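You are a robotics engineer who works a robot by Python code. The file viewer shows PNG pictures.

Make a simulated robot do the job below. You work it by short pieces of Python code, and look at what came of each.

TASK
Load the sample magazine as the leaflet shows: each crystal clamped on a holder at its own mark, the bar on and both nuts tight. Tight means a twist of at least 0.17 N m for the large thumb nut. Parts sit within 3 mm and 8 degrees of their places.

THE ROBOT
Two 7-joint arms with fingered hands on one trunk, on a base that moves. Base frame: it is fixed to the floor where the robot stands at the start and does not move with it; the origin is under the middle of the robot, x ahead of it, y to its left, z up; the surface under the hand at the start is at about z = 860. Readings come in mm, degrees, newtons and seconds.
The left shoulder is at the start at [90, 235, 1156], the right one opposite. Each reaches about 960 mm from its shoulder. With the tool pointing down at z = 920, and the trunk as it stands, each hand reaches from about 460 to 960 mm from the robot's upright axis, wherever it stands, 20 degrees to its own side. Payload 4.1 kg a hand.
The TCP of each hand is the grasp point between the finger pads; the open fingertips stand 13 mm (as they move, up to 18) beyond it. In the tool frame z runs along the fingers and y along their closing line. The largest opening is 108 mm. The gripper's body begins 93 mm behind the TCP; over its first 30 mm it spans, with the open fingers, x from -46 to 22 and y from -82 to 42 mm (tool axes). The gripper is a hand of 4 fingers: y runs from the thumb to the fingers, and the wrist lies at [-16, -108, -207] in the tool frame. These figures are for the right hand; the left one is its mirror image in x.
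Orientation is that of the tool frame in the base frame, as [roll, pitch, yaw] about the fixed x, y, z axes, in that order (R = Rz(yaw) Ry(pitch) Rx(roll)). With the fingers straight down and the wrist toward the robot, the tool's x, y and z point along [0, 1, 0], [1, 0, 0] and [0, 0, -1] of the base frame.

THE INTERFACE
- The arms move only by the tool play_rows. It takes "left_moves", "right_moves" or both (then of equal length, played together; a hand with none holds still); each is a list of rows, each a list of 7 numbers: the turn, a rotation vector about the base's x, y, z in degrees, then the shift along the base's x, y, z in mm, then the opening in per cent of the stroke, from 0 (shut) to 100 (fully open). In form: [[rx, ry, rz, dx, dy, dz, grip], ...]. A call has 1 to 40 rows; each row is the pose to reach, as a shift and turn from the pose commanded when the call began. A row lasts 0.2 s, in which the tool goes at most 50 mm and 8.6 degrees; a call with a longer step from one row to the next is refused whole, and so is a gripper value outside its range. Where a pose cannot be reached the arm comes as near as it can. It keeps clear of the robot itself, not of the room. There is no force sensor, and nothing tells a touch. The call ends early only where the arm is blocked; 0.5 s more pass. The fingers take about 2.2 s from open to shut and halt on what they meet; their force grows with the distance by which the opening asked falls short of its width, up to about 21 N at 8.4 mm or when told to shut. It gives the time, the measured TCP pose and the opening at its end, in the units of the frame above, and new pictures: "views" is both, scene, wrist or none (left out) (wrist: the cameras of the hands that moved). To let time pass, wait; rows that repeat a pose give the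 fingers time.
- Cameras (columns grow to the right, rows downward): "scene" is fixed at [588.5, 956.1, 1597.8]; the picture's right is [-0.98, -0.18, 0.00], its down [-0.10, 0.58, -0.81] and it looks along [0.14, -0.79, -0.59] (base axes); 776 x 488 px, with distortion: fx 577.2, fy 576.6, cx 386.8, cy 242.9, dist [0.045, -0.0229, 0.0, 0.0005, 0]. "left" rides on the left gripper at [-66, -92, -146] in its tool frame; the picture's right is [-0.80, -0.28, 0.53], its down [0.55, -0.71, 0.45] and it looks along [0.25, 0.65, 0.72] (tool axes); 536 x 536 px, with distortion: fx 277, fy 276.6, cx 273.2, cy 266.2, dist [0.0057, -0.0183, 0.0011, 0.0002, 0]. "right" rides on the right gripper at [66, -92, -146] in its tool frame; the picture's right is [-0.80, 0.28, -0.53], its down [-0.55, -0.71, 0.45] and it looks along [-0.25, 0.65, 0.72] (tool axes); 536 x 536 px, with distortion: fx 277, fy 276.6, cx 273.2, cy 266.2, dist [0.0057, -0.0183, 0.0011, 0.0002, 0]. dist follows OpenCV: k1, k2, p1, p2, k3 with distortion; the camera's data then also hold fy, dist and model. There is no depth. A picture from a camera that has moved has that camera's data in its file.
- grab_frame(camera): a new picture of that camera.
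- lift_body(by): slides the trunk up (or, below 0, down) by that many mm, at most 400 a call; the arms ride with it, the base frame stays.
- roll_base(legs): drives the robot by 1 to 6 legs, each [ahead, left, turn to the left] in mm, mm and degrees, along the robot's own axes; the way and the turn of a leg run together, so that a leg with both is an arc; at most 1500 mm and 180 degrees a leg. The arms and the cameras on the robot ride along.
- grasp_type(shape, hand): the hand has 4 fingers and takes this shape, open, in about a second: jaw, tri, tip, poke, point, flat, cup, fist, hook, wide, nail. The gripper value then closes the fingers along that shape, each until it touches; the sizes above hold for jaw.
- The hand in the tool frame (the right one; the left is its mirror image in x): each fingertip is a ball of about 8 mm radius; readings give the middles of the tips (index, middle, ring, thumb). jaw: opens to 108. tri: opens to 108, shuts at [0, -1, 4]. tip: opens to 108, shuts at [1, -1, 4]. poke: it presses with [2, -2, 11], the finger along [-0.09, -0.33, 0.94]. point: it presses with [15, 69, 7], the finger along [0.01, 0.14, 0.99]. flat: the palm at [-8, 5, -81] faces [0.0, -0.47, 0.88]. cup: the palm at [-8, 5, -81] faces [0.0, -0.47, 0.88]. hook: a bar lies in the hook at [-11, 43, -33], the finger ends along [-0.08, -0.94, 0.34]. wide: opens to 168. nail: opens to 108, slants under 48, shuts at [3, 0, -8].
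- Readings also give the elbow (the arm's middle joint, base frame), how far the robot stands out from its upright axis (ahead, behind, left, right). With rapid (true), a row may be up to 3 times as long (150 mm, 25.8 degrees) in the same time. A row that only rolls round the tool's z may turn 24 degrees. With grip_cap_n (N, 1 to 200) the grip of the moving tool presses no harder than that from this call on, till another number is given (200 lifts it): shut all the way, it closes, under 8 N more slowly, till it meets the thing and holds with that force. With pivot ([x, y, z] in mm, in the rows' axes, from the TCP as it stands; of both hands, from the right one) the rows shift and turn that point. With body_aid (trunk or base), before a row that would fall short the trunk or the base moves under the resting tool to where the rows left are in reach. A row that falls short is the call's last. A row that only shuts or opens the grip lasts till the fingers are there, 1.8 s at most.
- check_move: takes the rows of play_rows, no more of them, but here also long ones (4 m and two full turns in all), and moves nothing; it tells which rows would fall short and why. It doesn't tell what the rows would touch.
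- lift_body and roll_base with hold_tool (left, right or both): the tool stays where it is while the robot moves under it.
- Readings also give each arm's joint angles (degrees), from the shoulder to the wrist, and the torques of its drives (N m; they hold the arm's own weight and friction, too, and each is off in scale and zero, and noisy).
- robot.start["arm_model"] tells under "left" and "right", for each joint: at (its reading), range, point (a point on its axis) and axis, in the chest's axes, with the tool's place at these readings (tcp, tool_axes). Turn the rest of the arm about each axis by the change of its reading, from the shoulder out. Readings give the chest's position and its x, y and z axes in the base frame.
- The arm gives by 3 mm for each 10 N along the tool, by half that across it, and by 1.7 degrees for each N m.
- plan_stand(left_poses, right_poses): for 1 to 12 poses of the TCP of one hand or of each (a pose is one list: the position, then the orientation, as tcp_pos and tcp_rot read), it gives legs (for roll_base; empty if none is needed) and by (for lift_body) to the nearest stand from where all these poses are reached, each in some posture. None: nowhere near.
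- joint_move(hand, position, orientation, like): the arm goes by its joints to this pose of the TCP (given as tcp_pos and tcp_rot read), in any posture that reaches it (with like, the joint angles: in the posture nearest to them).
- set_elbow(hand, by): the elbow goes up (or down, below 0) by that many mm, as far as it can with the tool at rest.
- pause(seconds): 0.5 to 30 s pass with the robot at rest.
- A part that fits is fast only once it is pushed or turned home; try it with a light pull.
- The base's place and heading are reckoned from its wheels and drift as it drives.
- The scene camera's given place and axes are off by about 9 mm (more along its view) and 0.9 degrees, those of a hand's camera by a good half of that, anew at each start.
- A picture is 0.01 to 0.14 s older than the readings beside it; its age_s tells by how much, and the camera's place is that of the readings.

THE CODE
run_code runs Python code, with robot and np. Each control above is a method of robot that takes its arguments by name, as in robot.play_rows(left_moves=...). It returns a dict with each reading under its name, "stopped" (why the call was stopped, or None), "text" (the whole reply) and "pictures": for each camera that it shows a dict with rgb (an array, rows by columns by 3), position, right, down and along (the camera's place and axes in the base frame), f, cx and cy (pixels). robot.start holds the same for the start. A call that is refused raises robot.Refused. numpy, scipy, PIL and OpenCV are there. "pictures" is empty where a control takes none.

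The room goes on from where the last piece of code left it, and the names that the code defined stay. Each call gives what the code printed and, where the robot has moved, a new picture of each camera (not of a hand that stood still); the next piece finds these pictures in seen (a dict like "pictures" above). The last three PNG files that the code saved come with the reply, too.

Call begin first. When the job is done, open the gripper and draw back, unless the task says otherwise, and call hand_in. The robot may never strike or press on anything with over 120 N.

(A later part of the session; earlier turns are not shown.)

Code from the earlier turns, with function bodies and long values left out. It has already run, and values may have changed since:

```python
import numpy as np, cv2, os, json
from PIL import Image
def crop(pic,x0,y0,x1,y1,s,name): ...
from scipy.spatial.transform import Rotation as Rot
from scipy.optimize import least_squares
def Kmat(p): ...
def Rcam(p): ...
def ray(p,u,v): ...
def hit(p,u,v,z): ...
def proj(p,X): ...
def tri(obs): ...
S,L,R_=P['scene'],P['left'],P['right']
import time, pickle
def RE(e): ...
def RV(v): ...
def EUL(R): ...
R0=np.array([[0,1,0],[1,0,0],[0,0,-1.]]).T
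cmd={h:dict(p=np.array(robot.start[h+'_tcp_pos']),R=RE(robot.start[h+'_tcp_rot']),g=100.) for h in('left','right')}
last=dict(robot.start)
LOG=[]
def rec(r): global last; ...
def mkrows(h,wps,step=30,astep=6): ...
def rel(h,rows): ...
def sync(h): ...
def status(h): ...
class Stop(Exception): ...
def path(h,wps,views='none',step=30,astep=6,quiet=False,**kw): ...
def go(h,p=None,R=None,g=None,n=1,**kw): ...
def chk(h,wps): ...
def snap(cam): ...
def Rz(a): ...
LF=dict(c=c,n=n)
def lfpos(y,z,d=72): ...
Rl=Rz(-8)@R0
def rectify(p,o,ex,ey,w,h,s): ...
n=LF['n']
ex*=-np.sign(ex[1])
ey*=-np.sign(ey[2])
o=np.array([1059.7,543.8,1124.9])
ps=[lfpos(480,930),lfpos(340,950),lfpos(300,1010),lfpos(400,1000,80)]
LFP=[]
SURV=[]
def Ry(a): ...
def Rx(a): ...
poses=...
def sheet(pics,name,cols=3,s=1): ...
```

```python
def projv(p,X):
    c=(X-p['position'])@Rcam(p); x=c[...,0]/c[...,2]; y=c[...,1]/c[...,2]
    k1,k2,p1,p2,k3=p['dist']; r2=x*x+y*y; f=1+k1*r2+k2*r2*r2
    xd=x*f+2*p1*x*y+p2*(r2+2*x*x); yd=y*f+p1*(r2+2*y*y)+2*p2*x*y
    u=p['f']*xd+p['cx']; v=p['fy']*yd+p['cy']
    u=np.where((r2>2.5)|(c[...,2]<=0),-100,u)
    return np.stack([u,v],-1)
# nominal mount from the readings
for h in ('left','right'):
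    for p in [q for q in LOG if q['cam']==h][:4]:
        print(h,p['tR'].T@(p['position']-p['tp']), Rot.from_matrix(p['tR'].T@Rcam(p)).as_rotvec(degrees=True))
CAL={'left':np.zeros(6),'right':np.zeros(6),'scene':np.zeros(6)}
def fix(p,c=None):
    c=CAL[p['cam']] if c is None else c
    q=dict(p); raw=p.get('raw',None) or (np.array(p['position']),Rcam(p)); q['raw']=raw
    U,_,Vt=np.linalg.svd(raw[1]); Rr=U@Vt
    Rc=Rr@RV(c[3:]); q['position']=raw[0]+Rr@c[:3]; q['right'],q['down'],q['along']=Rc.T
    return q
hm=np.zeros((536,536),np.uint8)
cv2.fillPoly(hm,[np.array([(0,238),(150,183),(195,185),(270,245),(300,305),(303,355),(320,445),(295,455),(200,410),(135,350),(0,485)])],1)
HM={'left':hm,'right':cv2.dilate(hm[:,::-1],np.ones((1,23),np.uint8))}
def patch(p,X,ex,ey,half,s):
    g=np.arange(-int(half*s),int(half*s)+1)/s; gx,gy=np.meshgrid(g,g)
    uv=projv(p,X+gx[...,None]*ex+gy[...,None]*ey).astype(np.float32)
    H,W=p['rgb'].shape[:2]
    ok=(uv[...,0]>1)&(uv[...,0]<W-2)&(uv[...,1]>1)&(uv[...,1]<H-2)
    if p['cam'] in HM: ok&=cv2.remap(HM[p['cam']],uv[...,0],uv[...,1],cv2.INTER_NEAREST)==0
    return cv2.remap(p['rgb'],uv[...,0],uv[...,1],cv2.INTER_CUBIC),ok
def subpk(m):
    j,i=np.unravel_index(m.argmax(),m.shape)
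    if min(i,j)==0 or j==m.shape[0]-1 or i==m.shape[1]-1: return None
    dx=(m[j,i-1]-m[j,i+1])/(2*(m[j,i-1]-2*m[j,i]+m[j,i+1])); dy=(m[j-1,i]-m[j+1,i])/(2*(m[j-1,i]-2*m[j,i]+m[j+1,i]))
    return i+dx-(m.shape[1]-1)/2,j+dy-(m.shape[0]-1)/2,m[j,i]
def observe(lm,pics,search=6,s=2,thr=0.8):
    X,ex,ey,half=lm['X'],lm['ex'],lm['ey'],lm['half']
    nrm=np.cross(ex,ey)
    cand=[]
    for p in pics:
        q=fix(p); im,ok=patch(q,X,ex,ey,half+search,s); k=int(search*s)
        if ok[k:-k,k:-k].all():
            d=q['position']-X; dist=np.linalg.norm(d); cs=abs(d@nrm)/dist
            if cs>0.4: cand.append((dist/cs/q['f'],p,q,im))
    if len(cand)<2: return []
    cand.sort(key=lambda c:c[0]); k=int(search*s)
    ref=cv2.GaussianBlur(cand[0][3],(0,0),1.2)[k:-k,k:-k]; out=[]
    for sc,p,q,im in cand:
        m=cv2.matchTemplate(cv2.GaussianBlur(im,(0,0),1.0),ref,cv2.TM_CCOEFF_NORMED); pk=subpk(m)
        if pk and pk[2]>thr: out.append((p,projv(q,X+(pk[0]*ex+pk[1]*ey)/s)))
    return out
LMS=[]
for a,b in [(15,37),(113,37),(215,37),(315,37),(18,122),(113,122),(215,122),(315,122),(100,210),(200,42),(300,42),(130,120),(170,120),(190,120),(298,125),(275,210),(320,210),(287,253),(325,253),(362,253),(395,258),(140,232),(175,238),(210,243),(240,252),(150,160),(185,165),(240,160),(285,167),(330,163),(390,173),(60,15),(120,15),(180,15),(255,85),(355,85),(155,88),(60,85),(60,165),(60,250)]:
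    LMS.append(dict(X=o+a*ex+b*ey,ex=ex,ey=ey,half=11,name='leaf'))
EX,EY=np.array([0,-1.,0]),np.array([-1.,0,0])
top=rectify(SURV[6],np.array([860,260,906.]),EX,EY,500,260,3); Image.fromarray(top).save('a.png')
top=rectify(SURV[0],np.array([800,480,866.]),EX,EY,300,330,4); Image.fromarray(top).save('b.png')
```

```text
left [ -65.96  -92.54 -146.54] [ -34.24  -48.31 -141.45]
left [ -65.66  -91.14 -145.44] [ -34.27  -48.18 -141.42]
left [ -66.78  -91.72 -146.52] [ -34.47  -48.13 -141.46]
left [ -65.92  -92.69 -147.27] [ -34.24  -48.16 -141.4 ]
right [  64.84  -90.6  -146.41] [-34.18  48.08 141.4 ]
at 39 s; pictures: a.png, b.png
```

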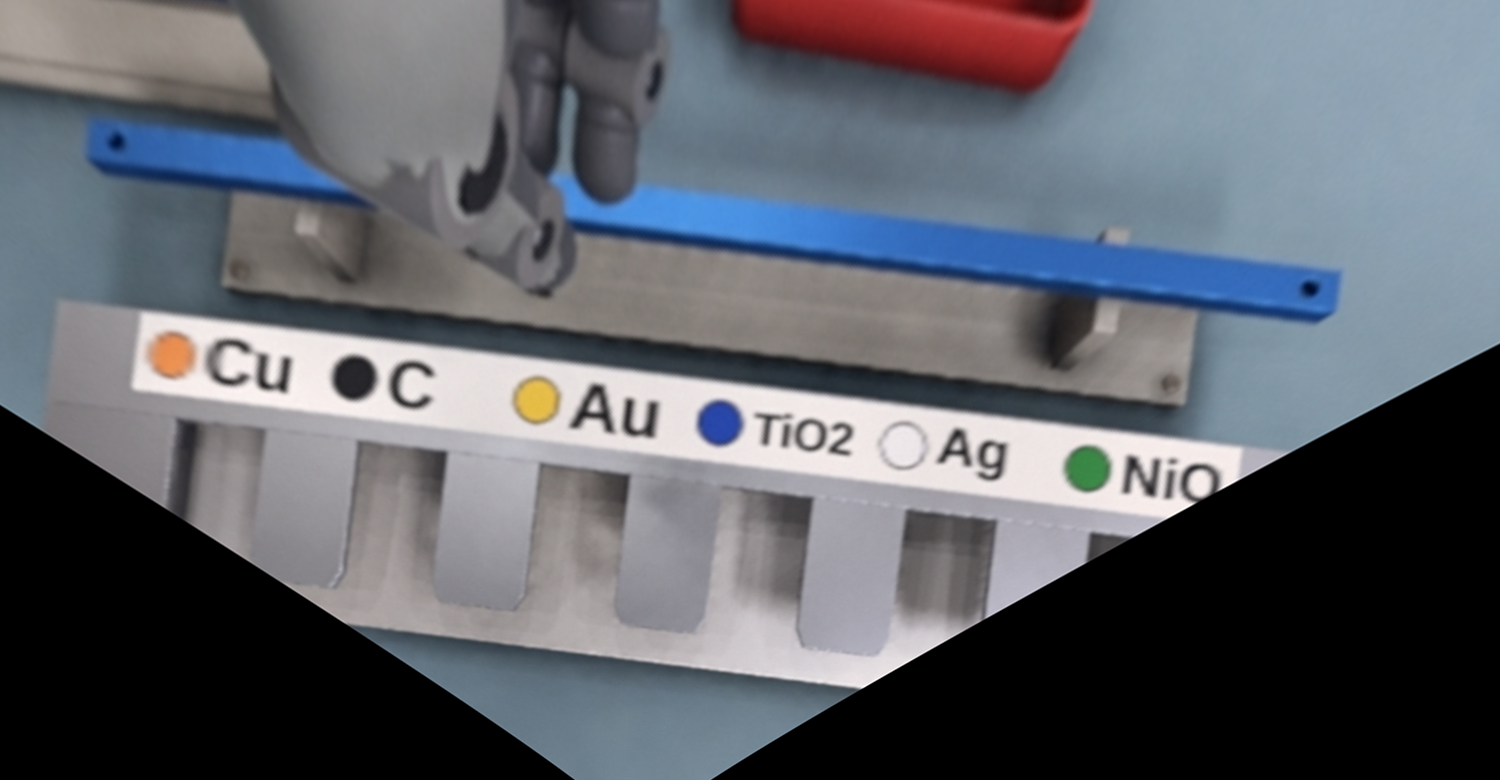

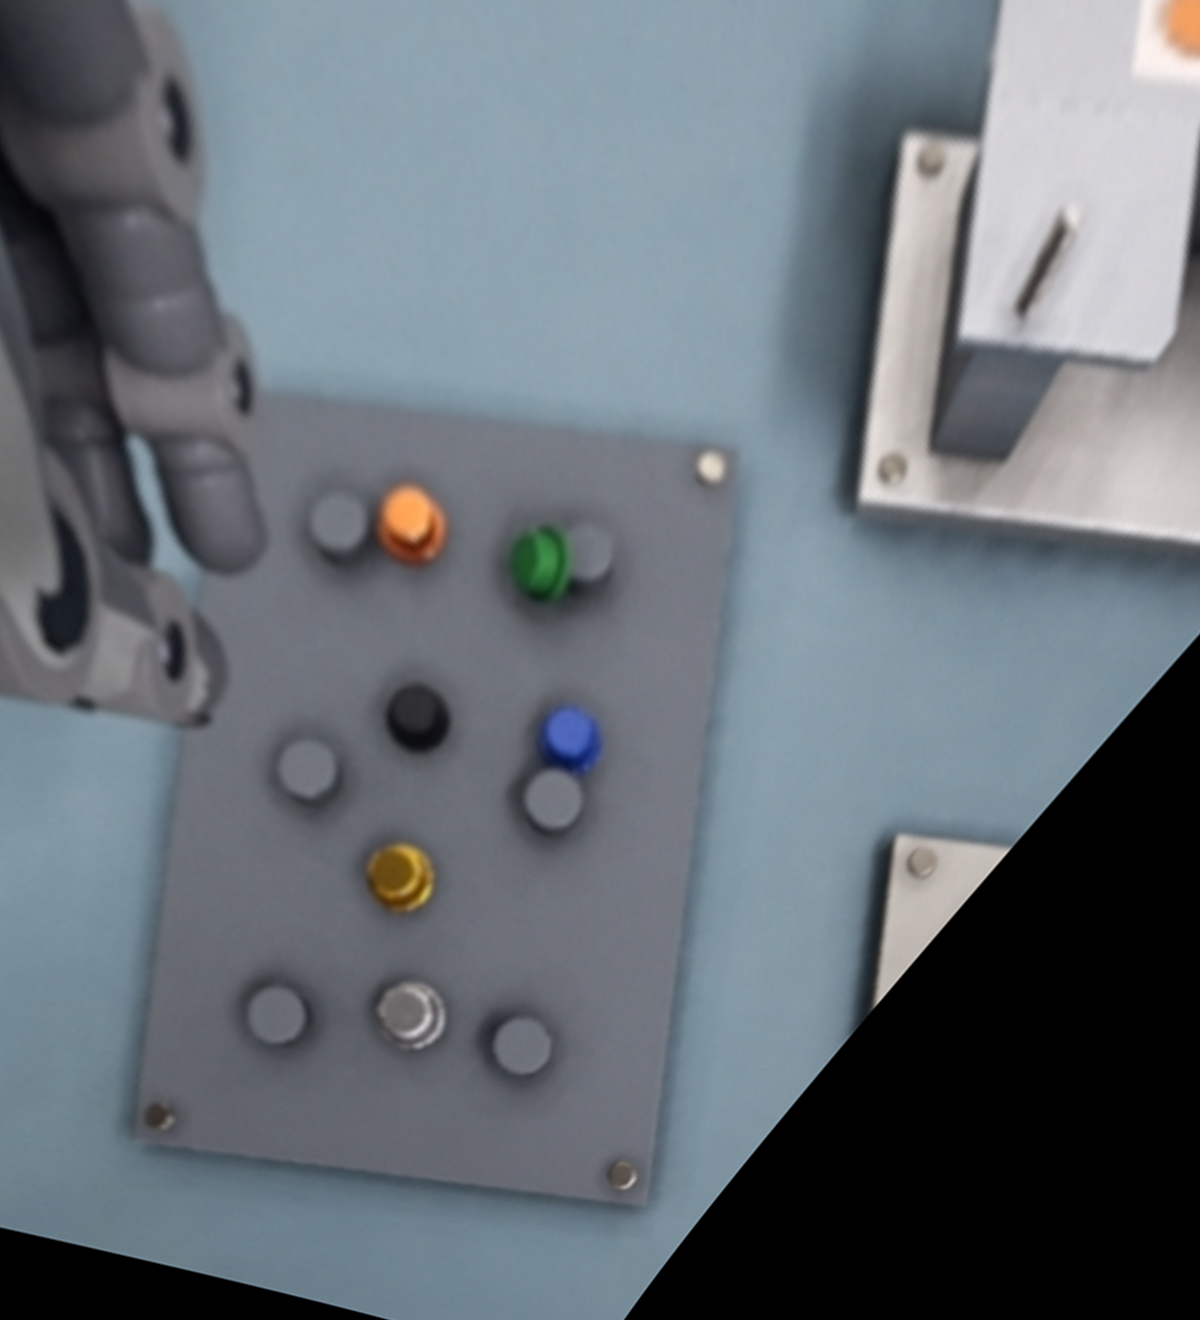

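```python
def addlm(px,py,org,s,half,name): LMS.append(dict(X=np.array(org,float)+px/s*EX+py/s*EY,ex=EX,ey=EY,half=half,name=name))
for nm,(a,b) in dict(Cu=(171,355),C=(353,377),Au=(536,400),Ti=(720,423),Ag=(903,446),Ni=(1087,468),tCu=(248,366),tC=(412,386),tAu=(613,411),tTi=(802,434),tAg=(972,451),tNi=(1170,482)).items(): addlm(a,b,[860,260,906],3,10,nm)
for nm,(a,b) in dict(bh1=(116,141),bh2=(1310,289)).items(): addlm(a,b,[860,260,906],3,6,nm)
for nm,(a,b) in dict(s1=(710,467),s2=(158,1116),s3=(622,1175),s4=(921,862),s5=(891,467),s6=(930,161)).items(): addlm(a,b,[800,480,866],4,7,nm)
def BA(pics,cams,iters=2,sp=0.5,sr=0.1,search=6,verbose=True):
    for it in range(iters):
        obs=[]
        for j,lm in enumerate(LMS):
            ob=observe(lm,pics,search=search)
            if len(ob)>=3: obs+=[(j,p['id'],uv) for p,uv in ob]
        js=sorted({o_[0] for o_ in obs}); ids=sorted({o_[1] for o_ in obs})
        jm={j:i for i,j in enumerate(js)}; im={j:i for i,j in enumerate(ids)}
        by={i:(np.array([jm[o_[0]] for o_ in obs if o_[1]==i]),np.array([o_[2] for o_ in obs if o_[1]==i])) for i in ids}
        nc=6*len(cams); ni=6*len(ids)
        def res(x,parts=False):
            Xs=x[nc+ni:].reshape(-1,3); out=[]
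            for i in ids:
                p=LOG[i]; c=(x[6*cams.index(p['cam']):][:6] if p['cam'] in cams else CAL[p['cam']])+x[nc+6*im[i]:][:6]
                out.append(((projv(fix(p,c),Xs[by[i][0]])-by[i][1])/0.25).ravel())
            if parts: return out
            out.append((x[nc:nc+ni].reshape(-1,6)/[sp,sp,sp,sr,sr,sr]).ravel()); out.append((x[:nc].reshape(-1,6)/[6,6,6,1,1,1]).ravel())
            return np.concatenate(out)
        x0=np.concatenate([CAL[c] for c in cams]+[np.zeros(ni)]+[LMS[j]['X'] for j in js])
        s=least_squares(res,x0,loss='soft_l1',f_scale=2,max_nfev=25); x=s.x
        for k,c in enumerate(cams): CAL[c]=x[6*k:6*k+6].copy()
        for j in js: LMS[j]['X']=x[nc+ni+3*jm[j]:][:3].copy(); LMS[j]['n']=sum(o_[0]==j for o_ in obs)
        cov=np.linalg.inv(s.jac.T@s.jac)
        print('obs',len(obs),'rms px',np.sqrt(np.mean(np.concatenate(res(x,True))**2))*.25,{c:CAL[c] for c in cams},'sd',np.sqrt(np.diag(cov))[:nc])
    if verbose:
        for i,rr in zip(ids,res(x,True)): print(i,LOG[i]['cam'],len(rr)//2,round(np.sqrt(np.mean(rr**2))*.25,2),x[nc+6*im[i]:][:6])
    return {i:x[nc+6*im[i]:][:6] for i in ids}
t0=time.time()
DL=BA([p for p in LOG if p['cam']=='left'],['left'])
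print(time.time()-t0)
for lm in LMS:
    if lm['name']!='leaf': print(lm['name'],lm['X'],lm.get('n'))
```

```text
obs 515 rms px 0.05723628548586503 {'left': array([-1.6 ,  0.29,  0.13,  0.04,  0.15,  0.69])} sd [0.76 0.66 0.64 0.07 0.06 0.06]
obs 521 rms px 0.12210221143353674 {'left': array([-1.45,  0.04, -0.04,  0.04,  0.13,  0.7 ])} sd [0.77 0.65 0.64 0.07 0.06 0.06]
2 left 39 0.07 [ 0.3   0.02  0.31 -0.06  0.08  0.08]
3 left 32 0.06 [ 0.2   0.04 -0.56  0.01  0.02  0.01]
4 left 31 0.06 [-0.02  0.12 -0.08 -0.03  0.07 -0.05]
5 left 15 0.05 [-0.02  0.14  1.01 -0.07  0.    0.04]
6 left 18 0.07 [ 0.1   0.06 -0.27 -0.01  0.01 -0.02]
7 left 14 0.09 [-0.52  0.1   0.12 -0.02 -0.02  0.  ]
8 left 22 0.04 [ 0.58 -0.66  0.3   0.06 -0.02 -0.  ]
9 left 37 0.07 [ 0.34  0.99 -0.11  0.07 -0.02  0.02]
10 left 37 0.06 [ 0.07  0.08 -0.8   0.04  0.01  0.07]
11 left 30 0.22 [-0.24 -0.07 -0.59  0.03 -0.05 -0.04]
12 left 44 0.05 [-0.89  0.03  0.39  0.01 -0.11 -0.  ]
13 left 29 0.04 [ 0.42  0.01 -0.53  0.    0.03 -0.03]
14 left 12 0.04 [-0.59 -0.35  0.68  0.04 -0.02 -0.06]
15 left 15 0.41 [ 0.29  0.26 -0.1   0.06  0.07 -0.03]
16 left 5 0.03 [-0.04  0.13  0.03 -0.03 -0.01  0.01]
17 left 8 0.5 [ 0.25 -0.1  -0.65 -0.06 -0.04  0.04]
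18 left 10 0.05 [-0.21  0.03  0.04 -0.05 -0.04 -0.02]
19 left 19 0.07 [-0.   -0.06  0.5  -0.02  0.04  0.12]
20 left 41 0.05 [-0.14  0.11  0.24  0.01 -0.02 -0.01]
21 left 33 0.08 [-0.06 -0.59  0.51  0.01  0.02 -0.06]
22 left 30 0.07 [-0.06 -0.2  -0.37  0.    0.02 -0.02]
41.53659677505493
Cu [741.68 203.01 904.73] 11
C [737.56 145.38 904.78] 10
Au [729.1   83.81 904.66] 8
Ti [718.99  20.74 904.68] 6
Ag [710.63 -40.36 904.51] 3
Ni [ 702.56 -101.99  904.31] 3
tCu [737.71 177.42 904.68] 11
tC [734.24 125.5  904.76] 8
tAu [725.02  58.06 904.78] 7
tTi [715.06  -6.62 904.57] 4
tAg [708.76 -63.42 904.34] 3
tNi [ 699.33 -130.    906.  ] None
bh1 [812.75 222.13 904.27] 13
bh2 [ 763.67 -176.67  906.  ] None
s1 [683.55 304.13 867.18] 3
s2 [521.  440.5 866. ] None
s3 [506.25 324.5  866.  ] None
s4 [583.29 251.82 866.65] 8
s5 [682.43 258.52 868.85] 6
s6 [758.33 249.8  868.34] 5
at 39 s; pictures: none, as the robot has not moved
```

```python
go('left',[600,420,1080],R0)
go('right',g=5)
poses=[([640,-230,1000],R0),([560,-280,960],Rz(10)@R0),([540,-130,960],R0),([580,-20,970],Rz(20)@R0),([680,-20,980],Rz(20)@R0),([740,-120,990],Rz(10)@R0),([720,-220,970],Rz(30)@R0),([680,-200,970],Rz(15)@Rx(20)@R0),([680,-200,970],Rz(15)@Rx(-20)@R0),([640,-200,980],Rz(15)@Ry(-30)@R0),([640,-60,980],Rz(25)@Ry(-30)@R0),([720,30,990],Rz(35)@Ry(10)@R0)]
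chk('right',[dict(p=p,R=R) for p,R in poses])
SR=[]
for p,R in poses:
    r=go('right',p,R,views='wrist'); SR.append(r['pictures']['right'])
sheet(SR[:6],'a.png');sheet(SR[6:],'b.png')
```

```text
left t 41.5 p [ 597.8  420.  1081.1] err [-2.2  0.   1.1] rerr [0.1 0.  0.1] open 3.9 q [57.7, 93.9, -41.2, 121.2, 78.7, -70.3, 47.8]
right t 44.9 p [ 546.1 -235.9 1196.9] err [-0.3 -1.4  0.7] rerr [0. 0. 0.] open 5.5 q [82.4, 70.5, -32.3, 106.4, -99.8, 104.7, -130.4]
right hand would fall short: row 7 (row 7: joint 7 at its end (1 is at the shoulder); short by 11.0 mm and 2.0 degrees; another posture of the arm reaches the last pose; with body_aid the robot looks for a place from which the rows are in reach)
right fingertips at the last pose, as now bent (base frame): [[722.0, 41.0, 985.0], [734.0, 27.0, 985.0], [744.0, 13.0, 989.0], [710.0, 23.0, 990.0]]
right t 47.0 p [ 640.5 -231.5 1000.7] err [ 0.5 -1.5  0.7] rerr [-0.2  0.1 -0. ] open 5.5 q [66.4, 65.3, -44.2, 104.2, -116.3, 83.0, -130.6]
STOPPED stopped in row 4 (right hand): the arm was blocked; the commanded pose is now the measured one
t: 48.4
left_tcp_pos: [597.8, 420.1, 1081.0]
left_tcp_rot: [180.0, 0.0, 90.1]
left_opening: 3.9
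left_shape: jaw
left_fingertips: [[-8.0, 9.4, 3.7], [9.8, 11.1, 3.8], [27.0, 10.5, 0.2], [-0.4, -11.8, 4.1]]
left_joint angles: [57.6, 93.9, -41.3, 121.2, 78.6, -70.2, 47.9]
left_joint torques: [13.47, 11.3, 12.57, -4.15, -1.23, 0.72, 0.07]
left_elbow: [194.0, 597.7, 1216.9]
right_tcp_pos: [566.8, -275.4, 964.3]
right_tcp_rot: [179.8, 0.2, 99.2]
right_opening: 5.5
right_shape: jaw
right_fingertips: [[9.6, 10.9, 4.6], [-10.1, 10.9, 4.3], [-26.9, 10.5, 0.1], [1.3, -10.6, 3.1]]
right_joint angles: [54.0, 78.8, -40.7, 116.5, -110.7, 70.6, -137.5]
right_joint torques: [19.69, 7.4, 11.24, -2.29, 0.64, -0.82, 0.04]
right_elbow: [263.8, -576.2, 1144.4]
right joints allow a turn about the tool's z of: [330.0, -20.0]
trunk travel left (down, up): [-641.0, 299.0]
robot x, y, heading: [-0.4, 1.5, 0.1]
stands out: [652.0, 289.0, 676.0, 652.0]
chest position: [3.0, 0.2, 1133.5]
chest axes: [[1.0, -0.0002, -0.0034], [0.0002, 1.0, -0.0008], [0.0034, 0.0008, 1.0]]
stopped in row 4 (right hand): the arm was blocked; the commanded pose is now the measured one
Traceback (most recent call last):
  File "code12", line 8, in <module>
    r=go('right',p,R,views='wrist'); SR.append(r['pictures']['right'])
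  File "code3", line 51, in go
    def go(h,p=None,R=None,g=None,n=1,**kw): return path(h,[dict(p=p,R=R,g=g,n=n)],**kw)
                                                    ~~~~^^^^^^^^^^^^^^^^^^^^^^^^^^^^^^^^
  File "code3", line 47, in path
    print('STOPPED',r['stopped']); print(r['text']); sync(h); cmd[h]['g']=ch[-1][2]; raise Stop(r['stopped'])
                                                                                     ^^^^^^^^^^^^^^^^^^^^^^^^
Stop: stopped in row 4 (right hand): the arm was blocked; the commanded pose is now the measured one
at 48 s; pictures: scene, right, left
```

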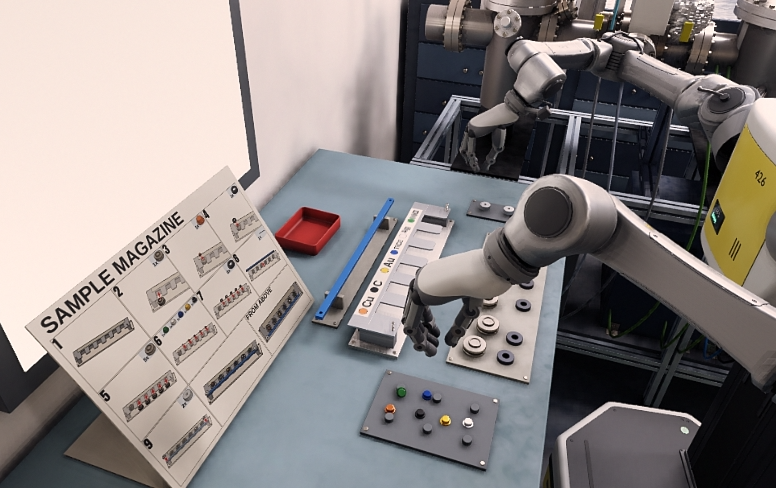

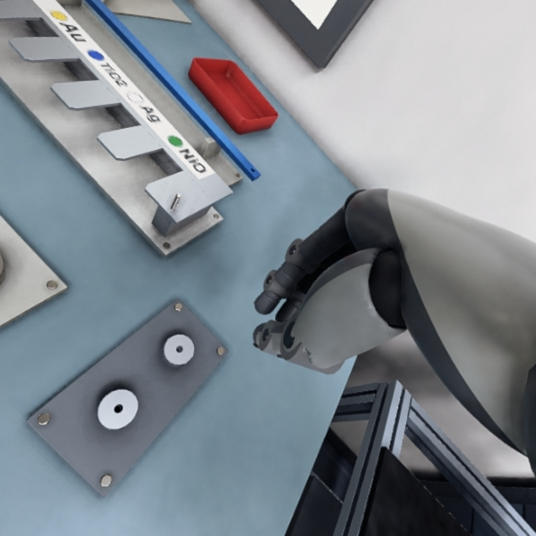

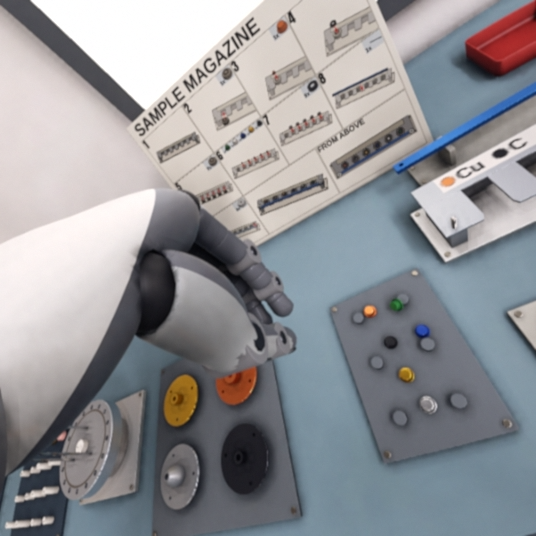

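```python
S2=seen['scene']
print(proj(S2,[263.8,-576.2,1144.4]),proj(S2,[337.2,-519.6,1234.9]))
crop(S2,400,0,776,260,4,'a.png'); crop(S,400,0,776,260,4,'b.png')
crop(LOG[-1] if False else SR[0],0,0,536,536,2,'c.png')
```

```text
[626.38  42.88] [606.55   9.14]
at 48 s; pictures: a.png, b.png, c.png
```

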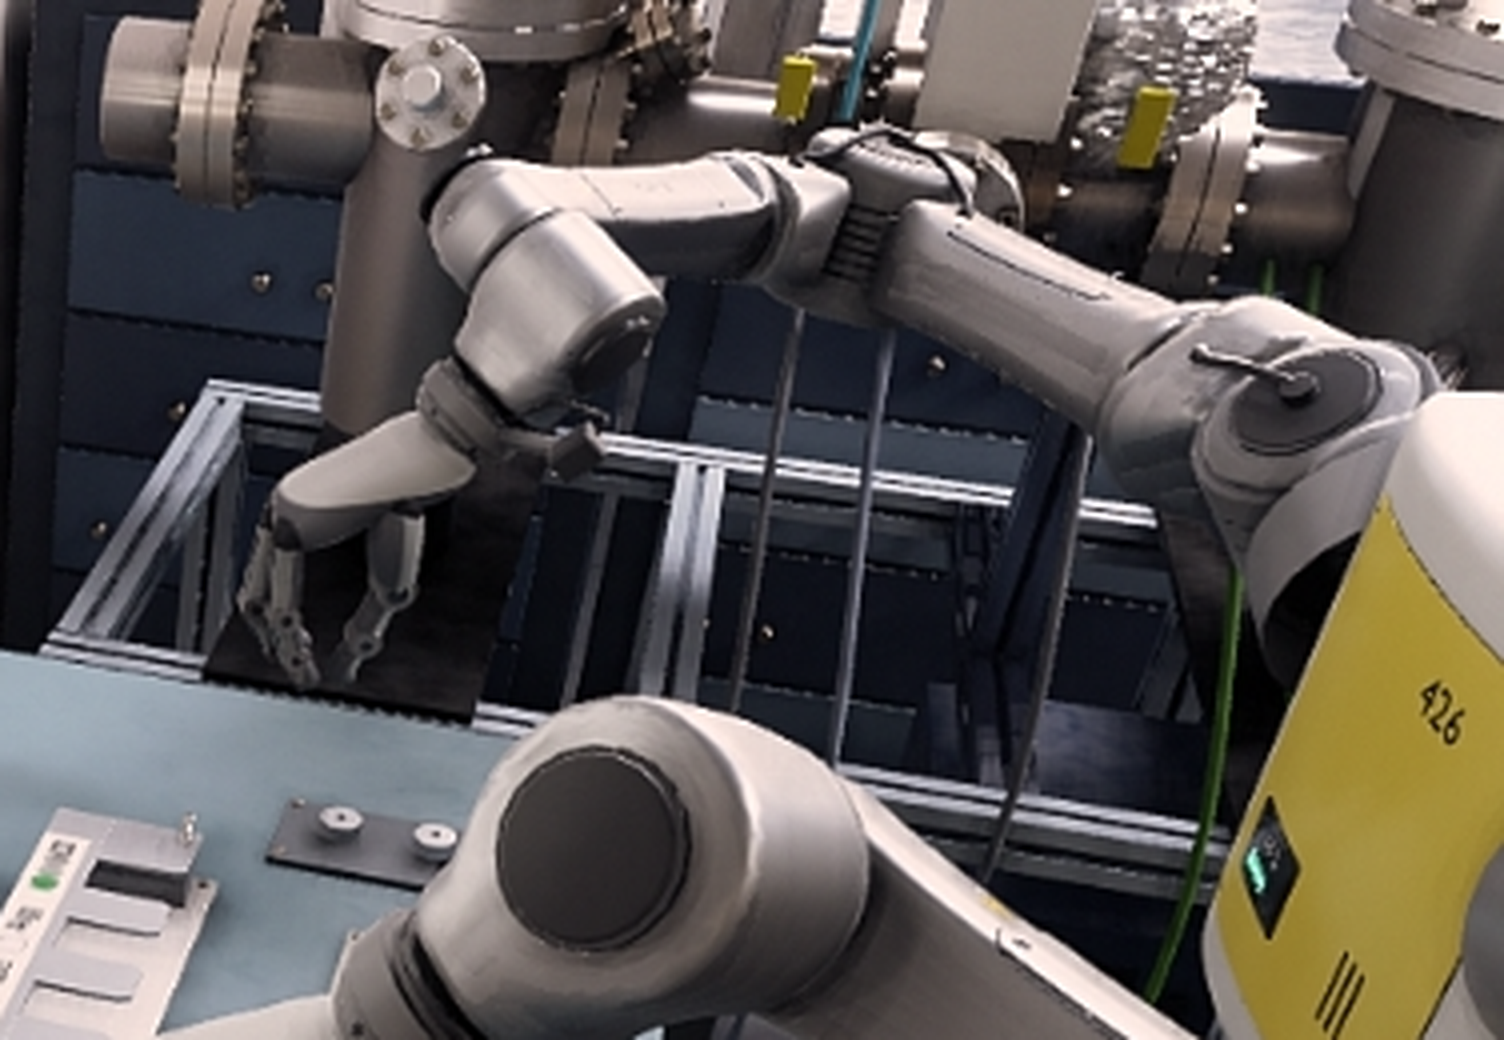

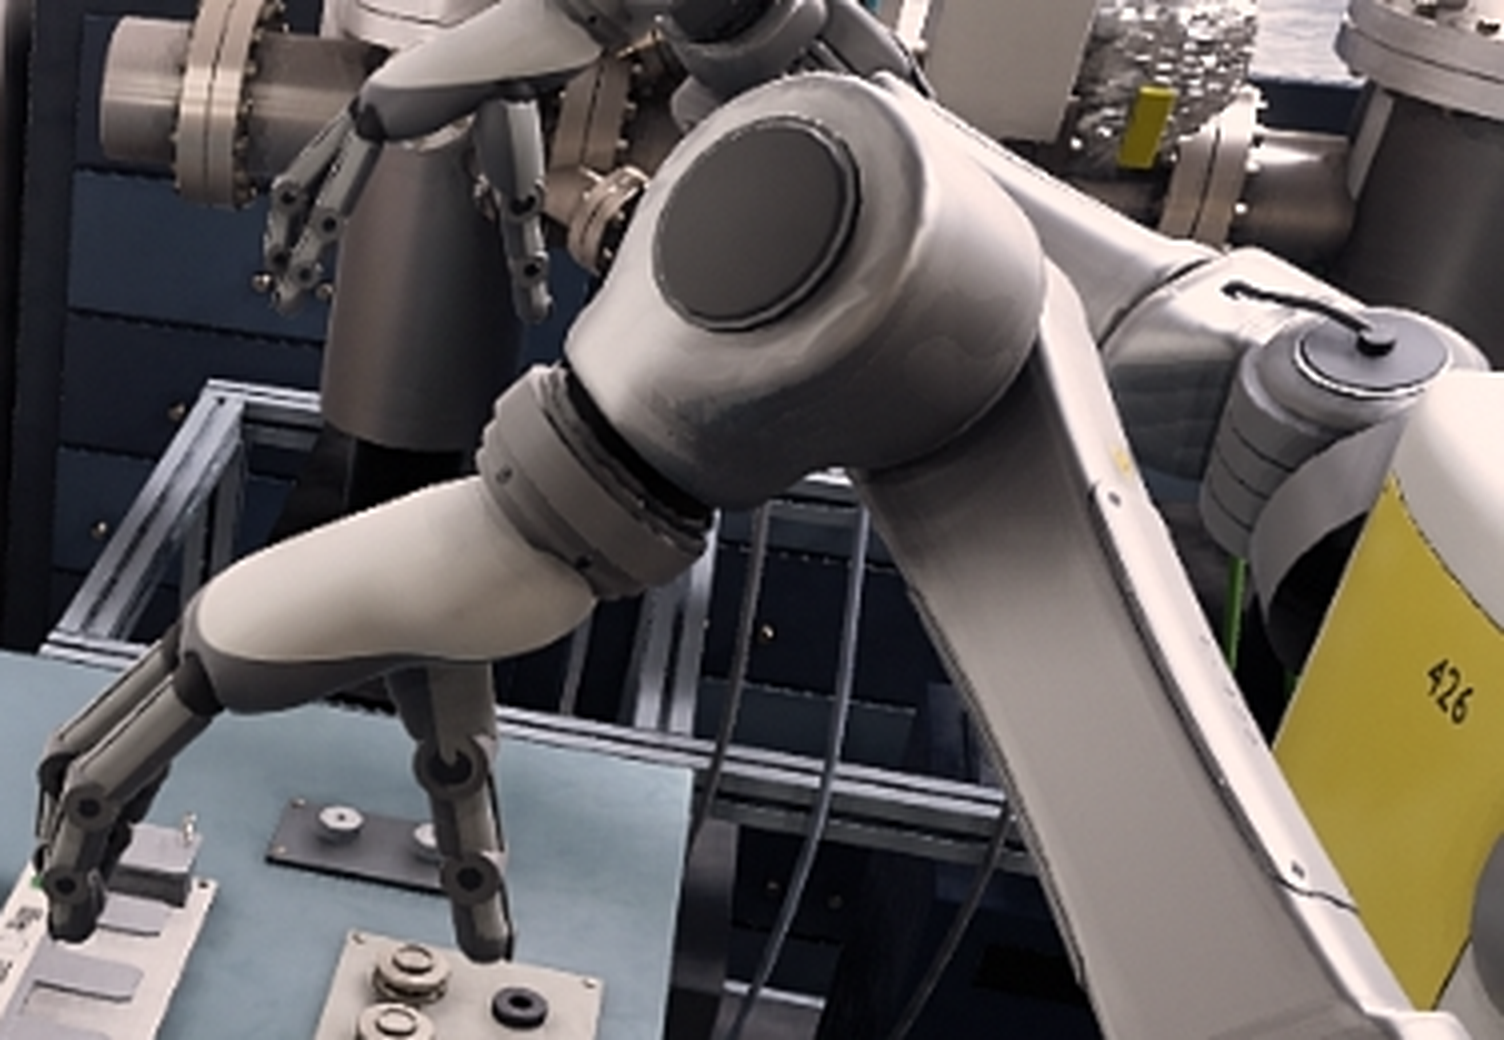

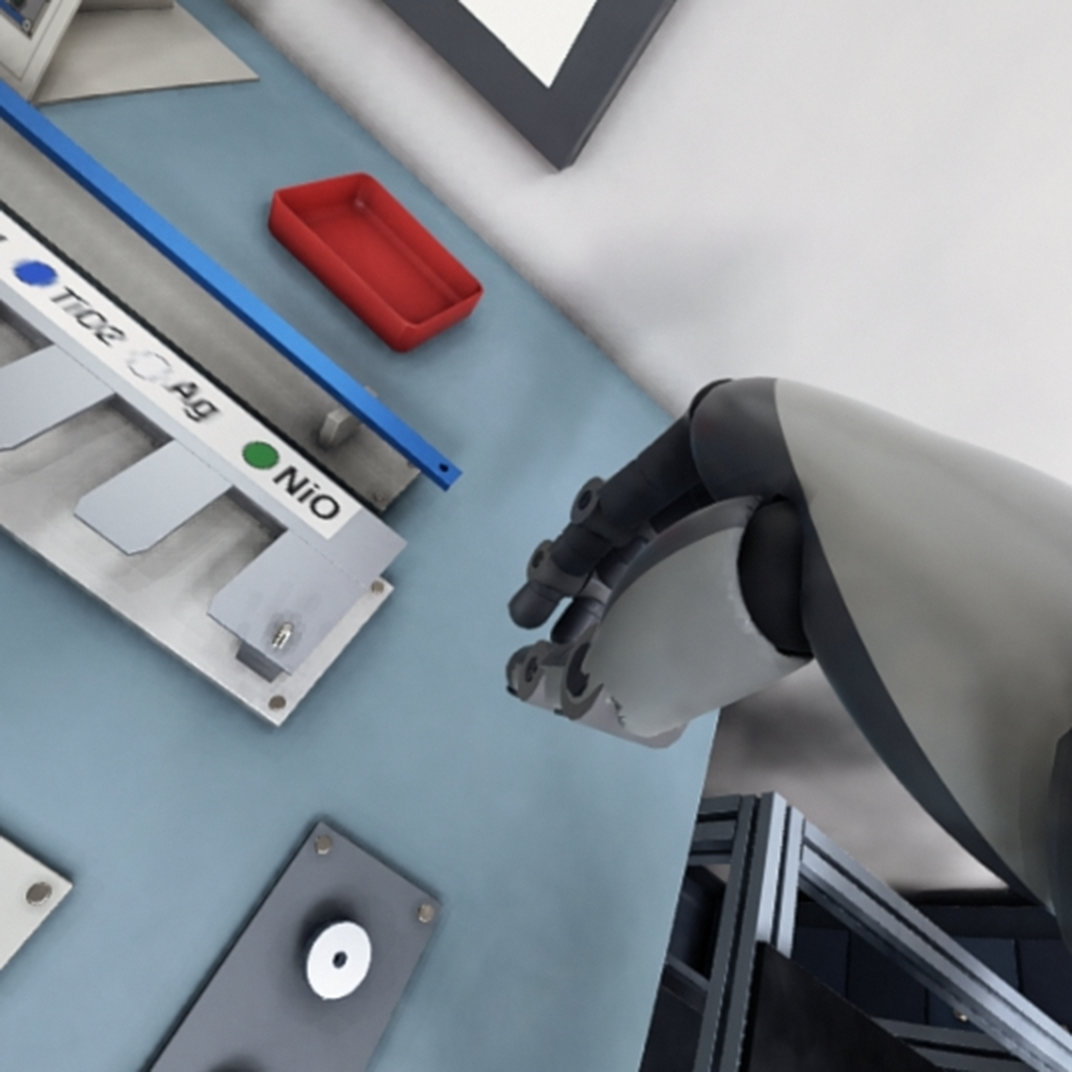

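```python
r=go('right',[640,-225,1000],R0,step=12,astep=3); print(r['right_elbow'],r['right_joint torques'])
r=go('right',[640,-150,1020],R0,step=15); print(r['right_elbow'])
r=rec(robot.set_elbow(hand='right',by=-80)); print(r['text'])
```

```text
right t 50.4 p [ 640.4 -224.4  998.5] err [ 0.4  0.6 -1.5] rerr [ 0.1 -0.1 -0.1] open 5.5 q [66.8, 64.7, -44.6, 104.4, -116.8, 83.2, -129.6]
[350.5, -514.5, 1142.3] [26.71, 6.14, 11.14, -1.11, 0.33, -0.82, 0.04]
right t 51.9 p [ 640.6 -150.5 1019.7] err [ 0.6 -0.5 -0.3] rerr [ 0.  -0.2 -0. ] open 5.5 q [74.1, 55.8, -47.3, 103.4, -119.0, 89.9, -122.9]
[399.6, -466.5, 1152.9]
t: 53.0
left_tcp_pos: [597.6, 419.6, 1082.8]
left_tcp_rot: [180.0, 0.0, 90.1]
left_opening: 3.9
left_shape: jaw
left_fingertips: [[-8.0, 9.4, 3.7], [9.8, 11.1, 3.8], [27.0, 10.5, 0.2], [-0.4, -11.8, 4.1]]
left_joint angles: [57.9, 94.1, -41.6, 121.3, 78.8, -70.1, 47.9]
left_joint torques: [13.06, 12.57, 12.57, -3.83, -1.13, 0.81, 0.11]
left_elbow: [192.7, 602.0, 1217.2]
right_tcp_pos: [640.3, -150.3, 1019.8]
right_tcp_rot: [179.9, -0.2, 90.0]
right_opening: 5.5
right_shape: jaw
right_fingertips: [[9.6, 10.9, 4.6], [-10.1, 10.9, 4.3], [-26.9, 10.5, 0.1], [1.3, -10.6, 3.1]]
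right_joint angles: [63.3, 45.8, -28.0, 104.2, -129.9, 102.9, -132.1]
right_joint torques: [28.51, 5.4, 9.88, 0.42, 0.08, -0.77, 0.1]
right_elbow: [408.9, -435.9, 1069.3]
trunk travel left (down, up): [-641.0, 299.0]
robot x, y, heading: [-0.4, 1.5, 0.1]
stands out: [694.0, 289.0, 677.0, 519.0]
chest position: [4.4, 0.5, 1133.4]
chest axes: [[1.0, -0.0001, -0.0039], [0.0001, 1.0, -0.001], [0.0039, 0.001, 1.0]]
at 53 s; pictures: scene, right
```

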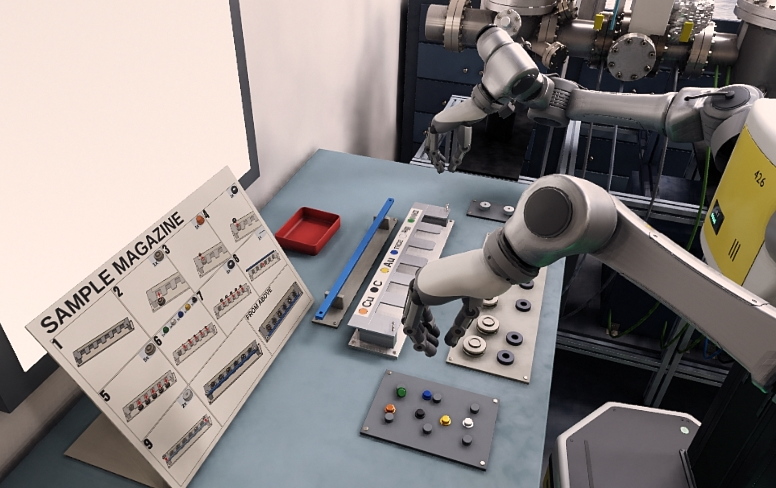

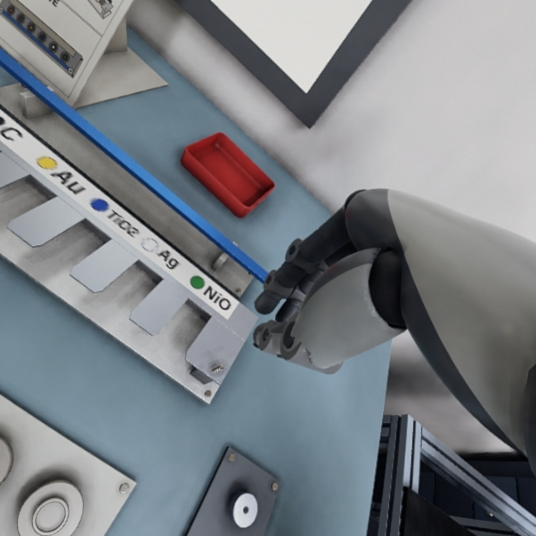

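```python
def gor(p,R=None,g=None,views='none',leg=70,lim=-505,**kw):
    h='right'; p=np.array(p,float); R=cmd[h]['R'] if R is None else R
    p0,Ra=cmd[h]['p'].copy(),cmd[h]['R'].copy(); rv=Rot.from_matrix(R@Ra.T).as_rotvec(degrees=True)
    n=max(1,int(np.ceil(np.linalg.norm(p-p0)/leg)),int(np.ceil(np.linalg.norm(rv)/15)))
    for i in range(1,n+1):
        r=go(h,p0+(p-p0)*i/n,RV(rv*i/n)@Ra,g=g,views=views if i==n else 'none',quiet=i<n,**kw)
        if last['right_elbow'][1]<lim:
            print('elbow',last['right_elbow'],'lowering'); rec(robot.set_elbow(hand='right',by=-40)); print(last['right_elbow'])
            if last['right_elbow'][1]<lim-25: raise Stop('elbow out')
    print('  elbow',last['right_elbow'],last['stands out'])
    return r
poses=[([560,-130,970],R0),([580,-20,970],Rz(15)@R0),([680,-20,980],Rz(15)@R0),([740,-120,990],Rz(10)@R0),([700,-200,970],Rz(15)@R0),([680,-160,980],Rz(10)@Rx(-20)@R0),([640,-160,990],Rz(5)@Ry(-25)@R0),([720,30,990],Rz(15)@Ry(10)@R0)]
chk('right',[dict(p=p,R=R) for p,R in poses])
```

```text
every row is in reach
right fingertips at the last pose, as now bent (base frame): [[727.0, 41.0, 983.0], [733.0, 23.0, 984.0], [738.0, 6.0, 988.0], [709.0, 28.0, 989.0]]
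at 53 s; pictures: scene
```

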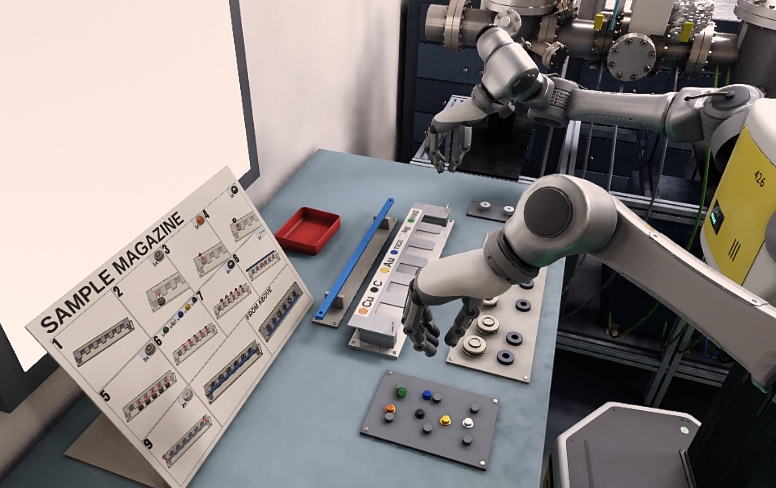

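```python
for p,R in poses:
    r=gor(p,R,views='wrist'); SR.append(r['pictures']['right'])
sheet(SR,'a.png')
```

```text
right t 54.8 p [ 560.2 -131.2  969.7] err [ 0.2 -1.2 -0.3] rerr [ 0.1 -0.2 -0.1] open 5.5 q [62.9, 51.3, -39.3, 119.8, -126.7, 100.8, -114.6]
  elbow [392.2, -463.8, 1083.5] [652.0, 289.0, 676.0, 541.0]
right t 56.7 p [579.2 -20.1 968.6] err [-0.8 -0.1 -1.4] rerr [0.17 0.15 0.  ] open 5.5 q [68.8, 38.7, -44.4, 110.0, -128.0, 94.8, -124.2]
  elbow [441.6, -382.2, 1079.7] [652.0, 289.0, 677.0, 457.0]
right t 58.4 p [680.1 -21.3 978.4] err [ 0.1 -1.3 -1.6] rerr [ 0.  -0.  -0.1] open 5.5 q [72.2, 36.1, -44.7, 90.0, -127.6, 85.6, -137.4]
  elbow [449.7, -361.1, 1090.9] [738.0, 289.0, 677.0, 440.0]
right t 60.0 p [ 739.4 -121.   989.5] err [-0.6 -1.  -0.5] rerr [ 0.05  0.31 -0.1 ] open 5.5 q [70.2, 42.8, -40.6, 81.2, -124.8, 81.8, -147.1]
  elbow [432.0, -403.9, 1096.3] [797.0, 289.0, 677.0, 488.0]
right t 61.8 p [ 700.5 -200.9  970. ] err [ 0.5 -0.9  0. ] rerr [ 0.22 -0.05 -0.2 ] open 5.5 q [61.4, 54.4, -37.8, 90.4, -117.4, 76.8, -154.2]
  elbow [377.4, -480.9, 1085.3] [757.0, 289.0, 676.0, 564.0]
right t 63.6 p [ 679.3 -159.9  979.3] err [-0.7  0.1 -0.7] rerr [-0.2  -0.04  0.2 ] open 5.5 q [72.8, 47.6, -48.9, 98.1, -133.6, 94.9, -143.0]
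  elbow [425.3, -427.5, 1119.0] [735.0, 289.0, 677.0, 502.0]
right t 66.1 p [ 639.9 -160.2  988.8] err [-0.1 -0.2 -1.2] rerr [-0.08 -0.21 -0.1 ] open 5.5 q [55.8, 58.1, -37.9, 123.6, -147.2, 80.1, -119.1]
elbow [352.4, -506.5, 1072.5] lowering
[348.8, -498.1, 1039.8]
  elbow [348.8, -498.1, 1039.8] [680.0, 289.0, 676.0, 578.0]
right t 71.4 p [720.9  30.4 988.8] err [ 0.9  0.4 -1.2] rerr [-0.1  -0.03  0.  ] open 5.5 q [78.7, 22.6, -39.5, 65.5, -128.4, 91.0, -149.3]
  elbow [472.9, -264.4, 1103.6] [786.0, 289.0, 678.0, 347.0]
at 71 s; pictures: scene, right, a.png
```

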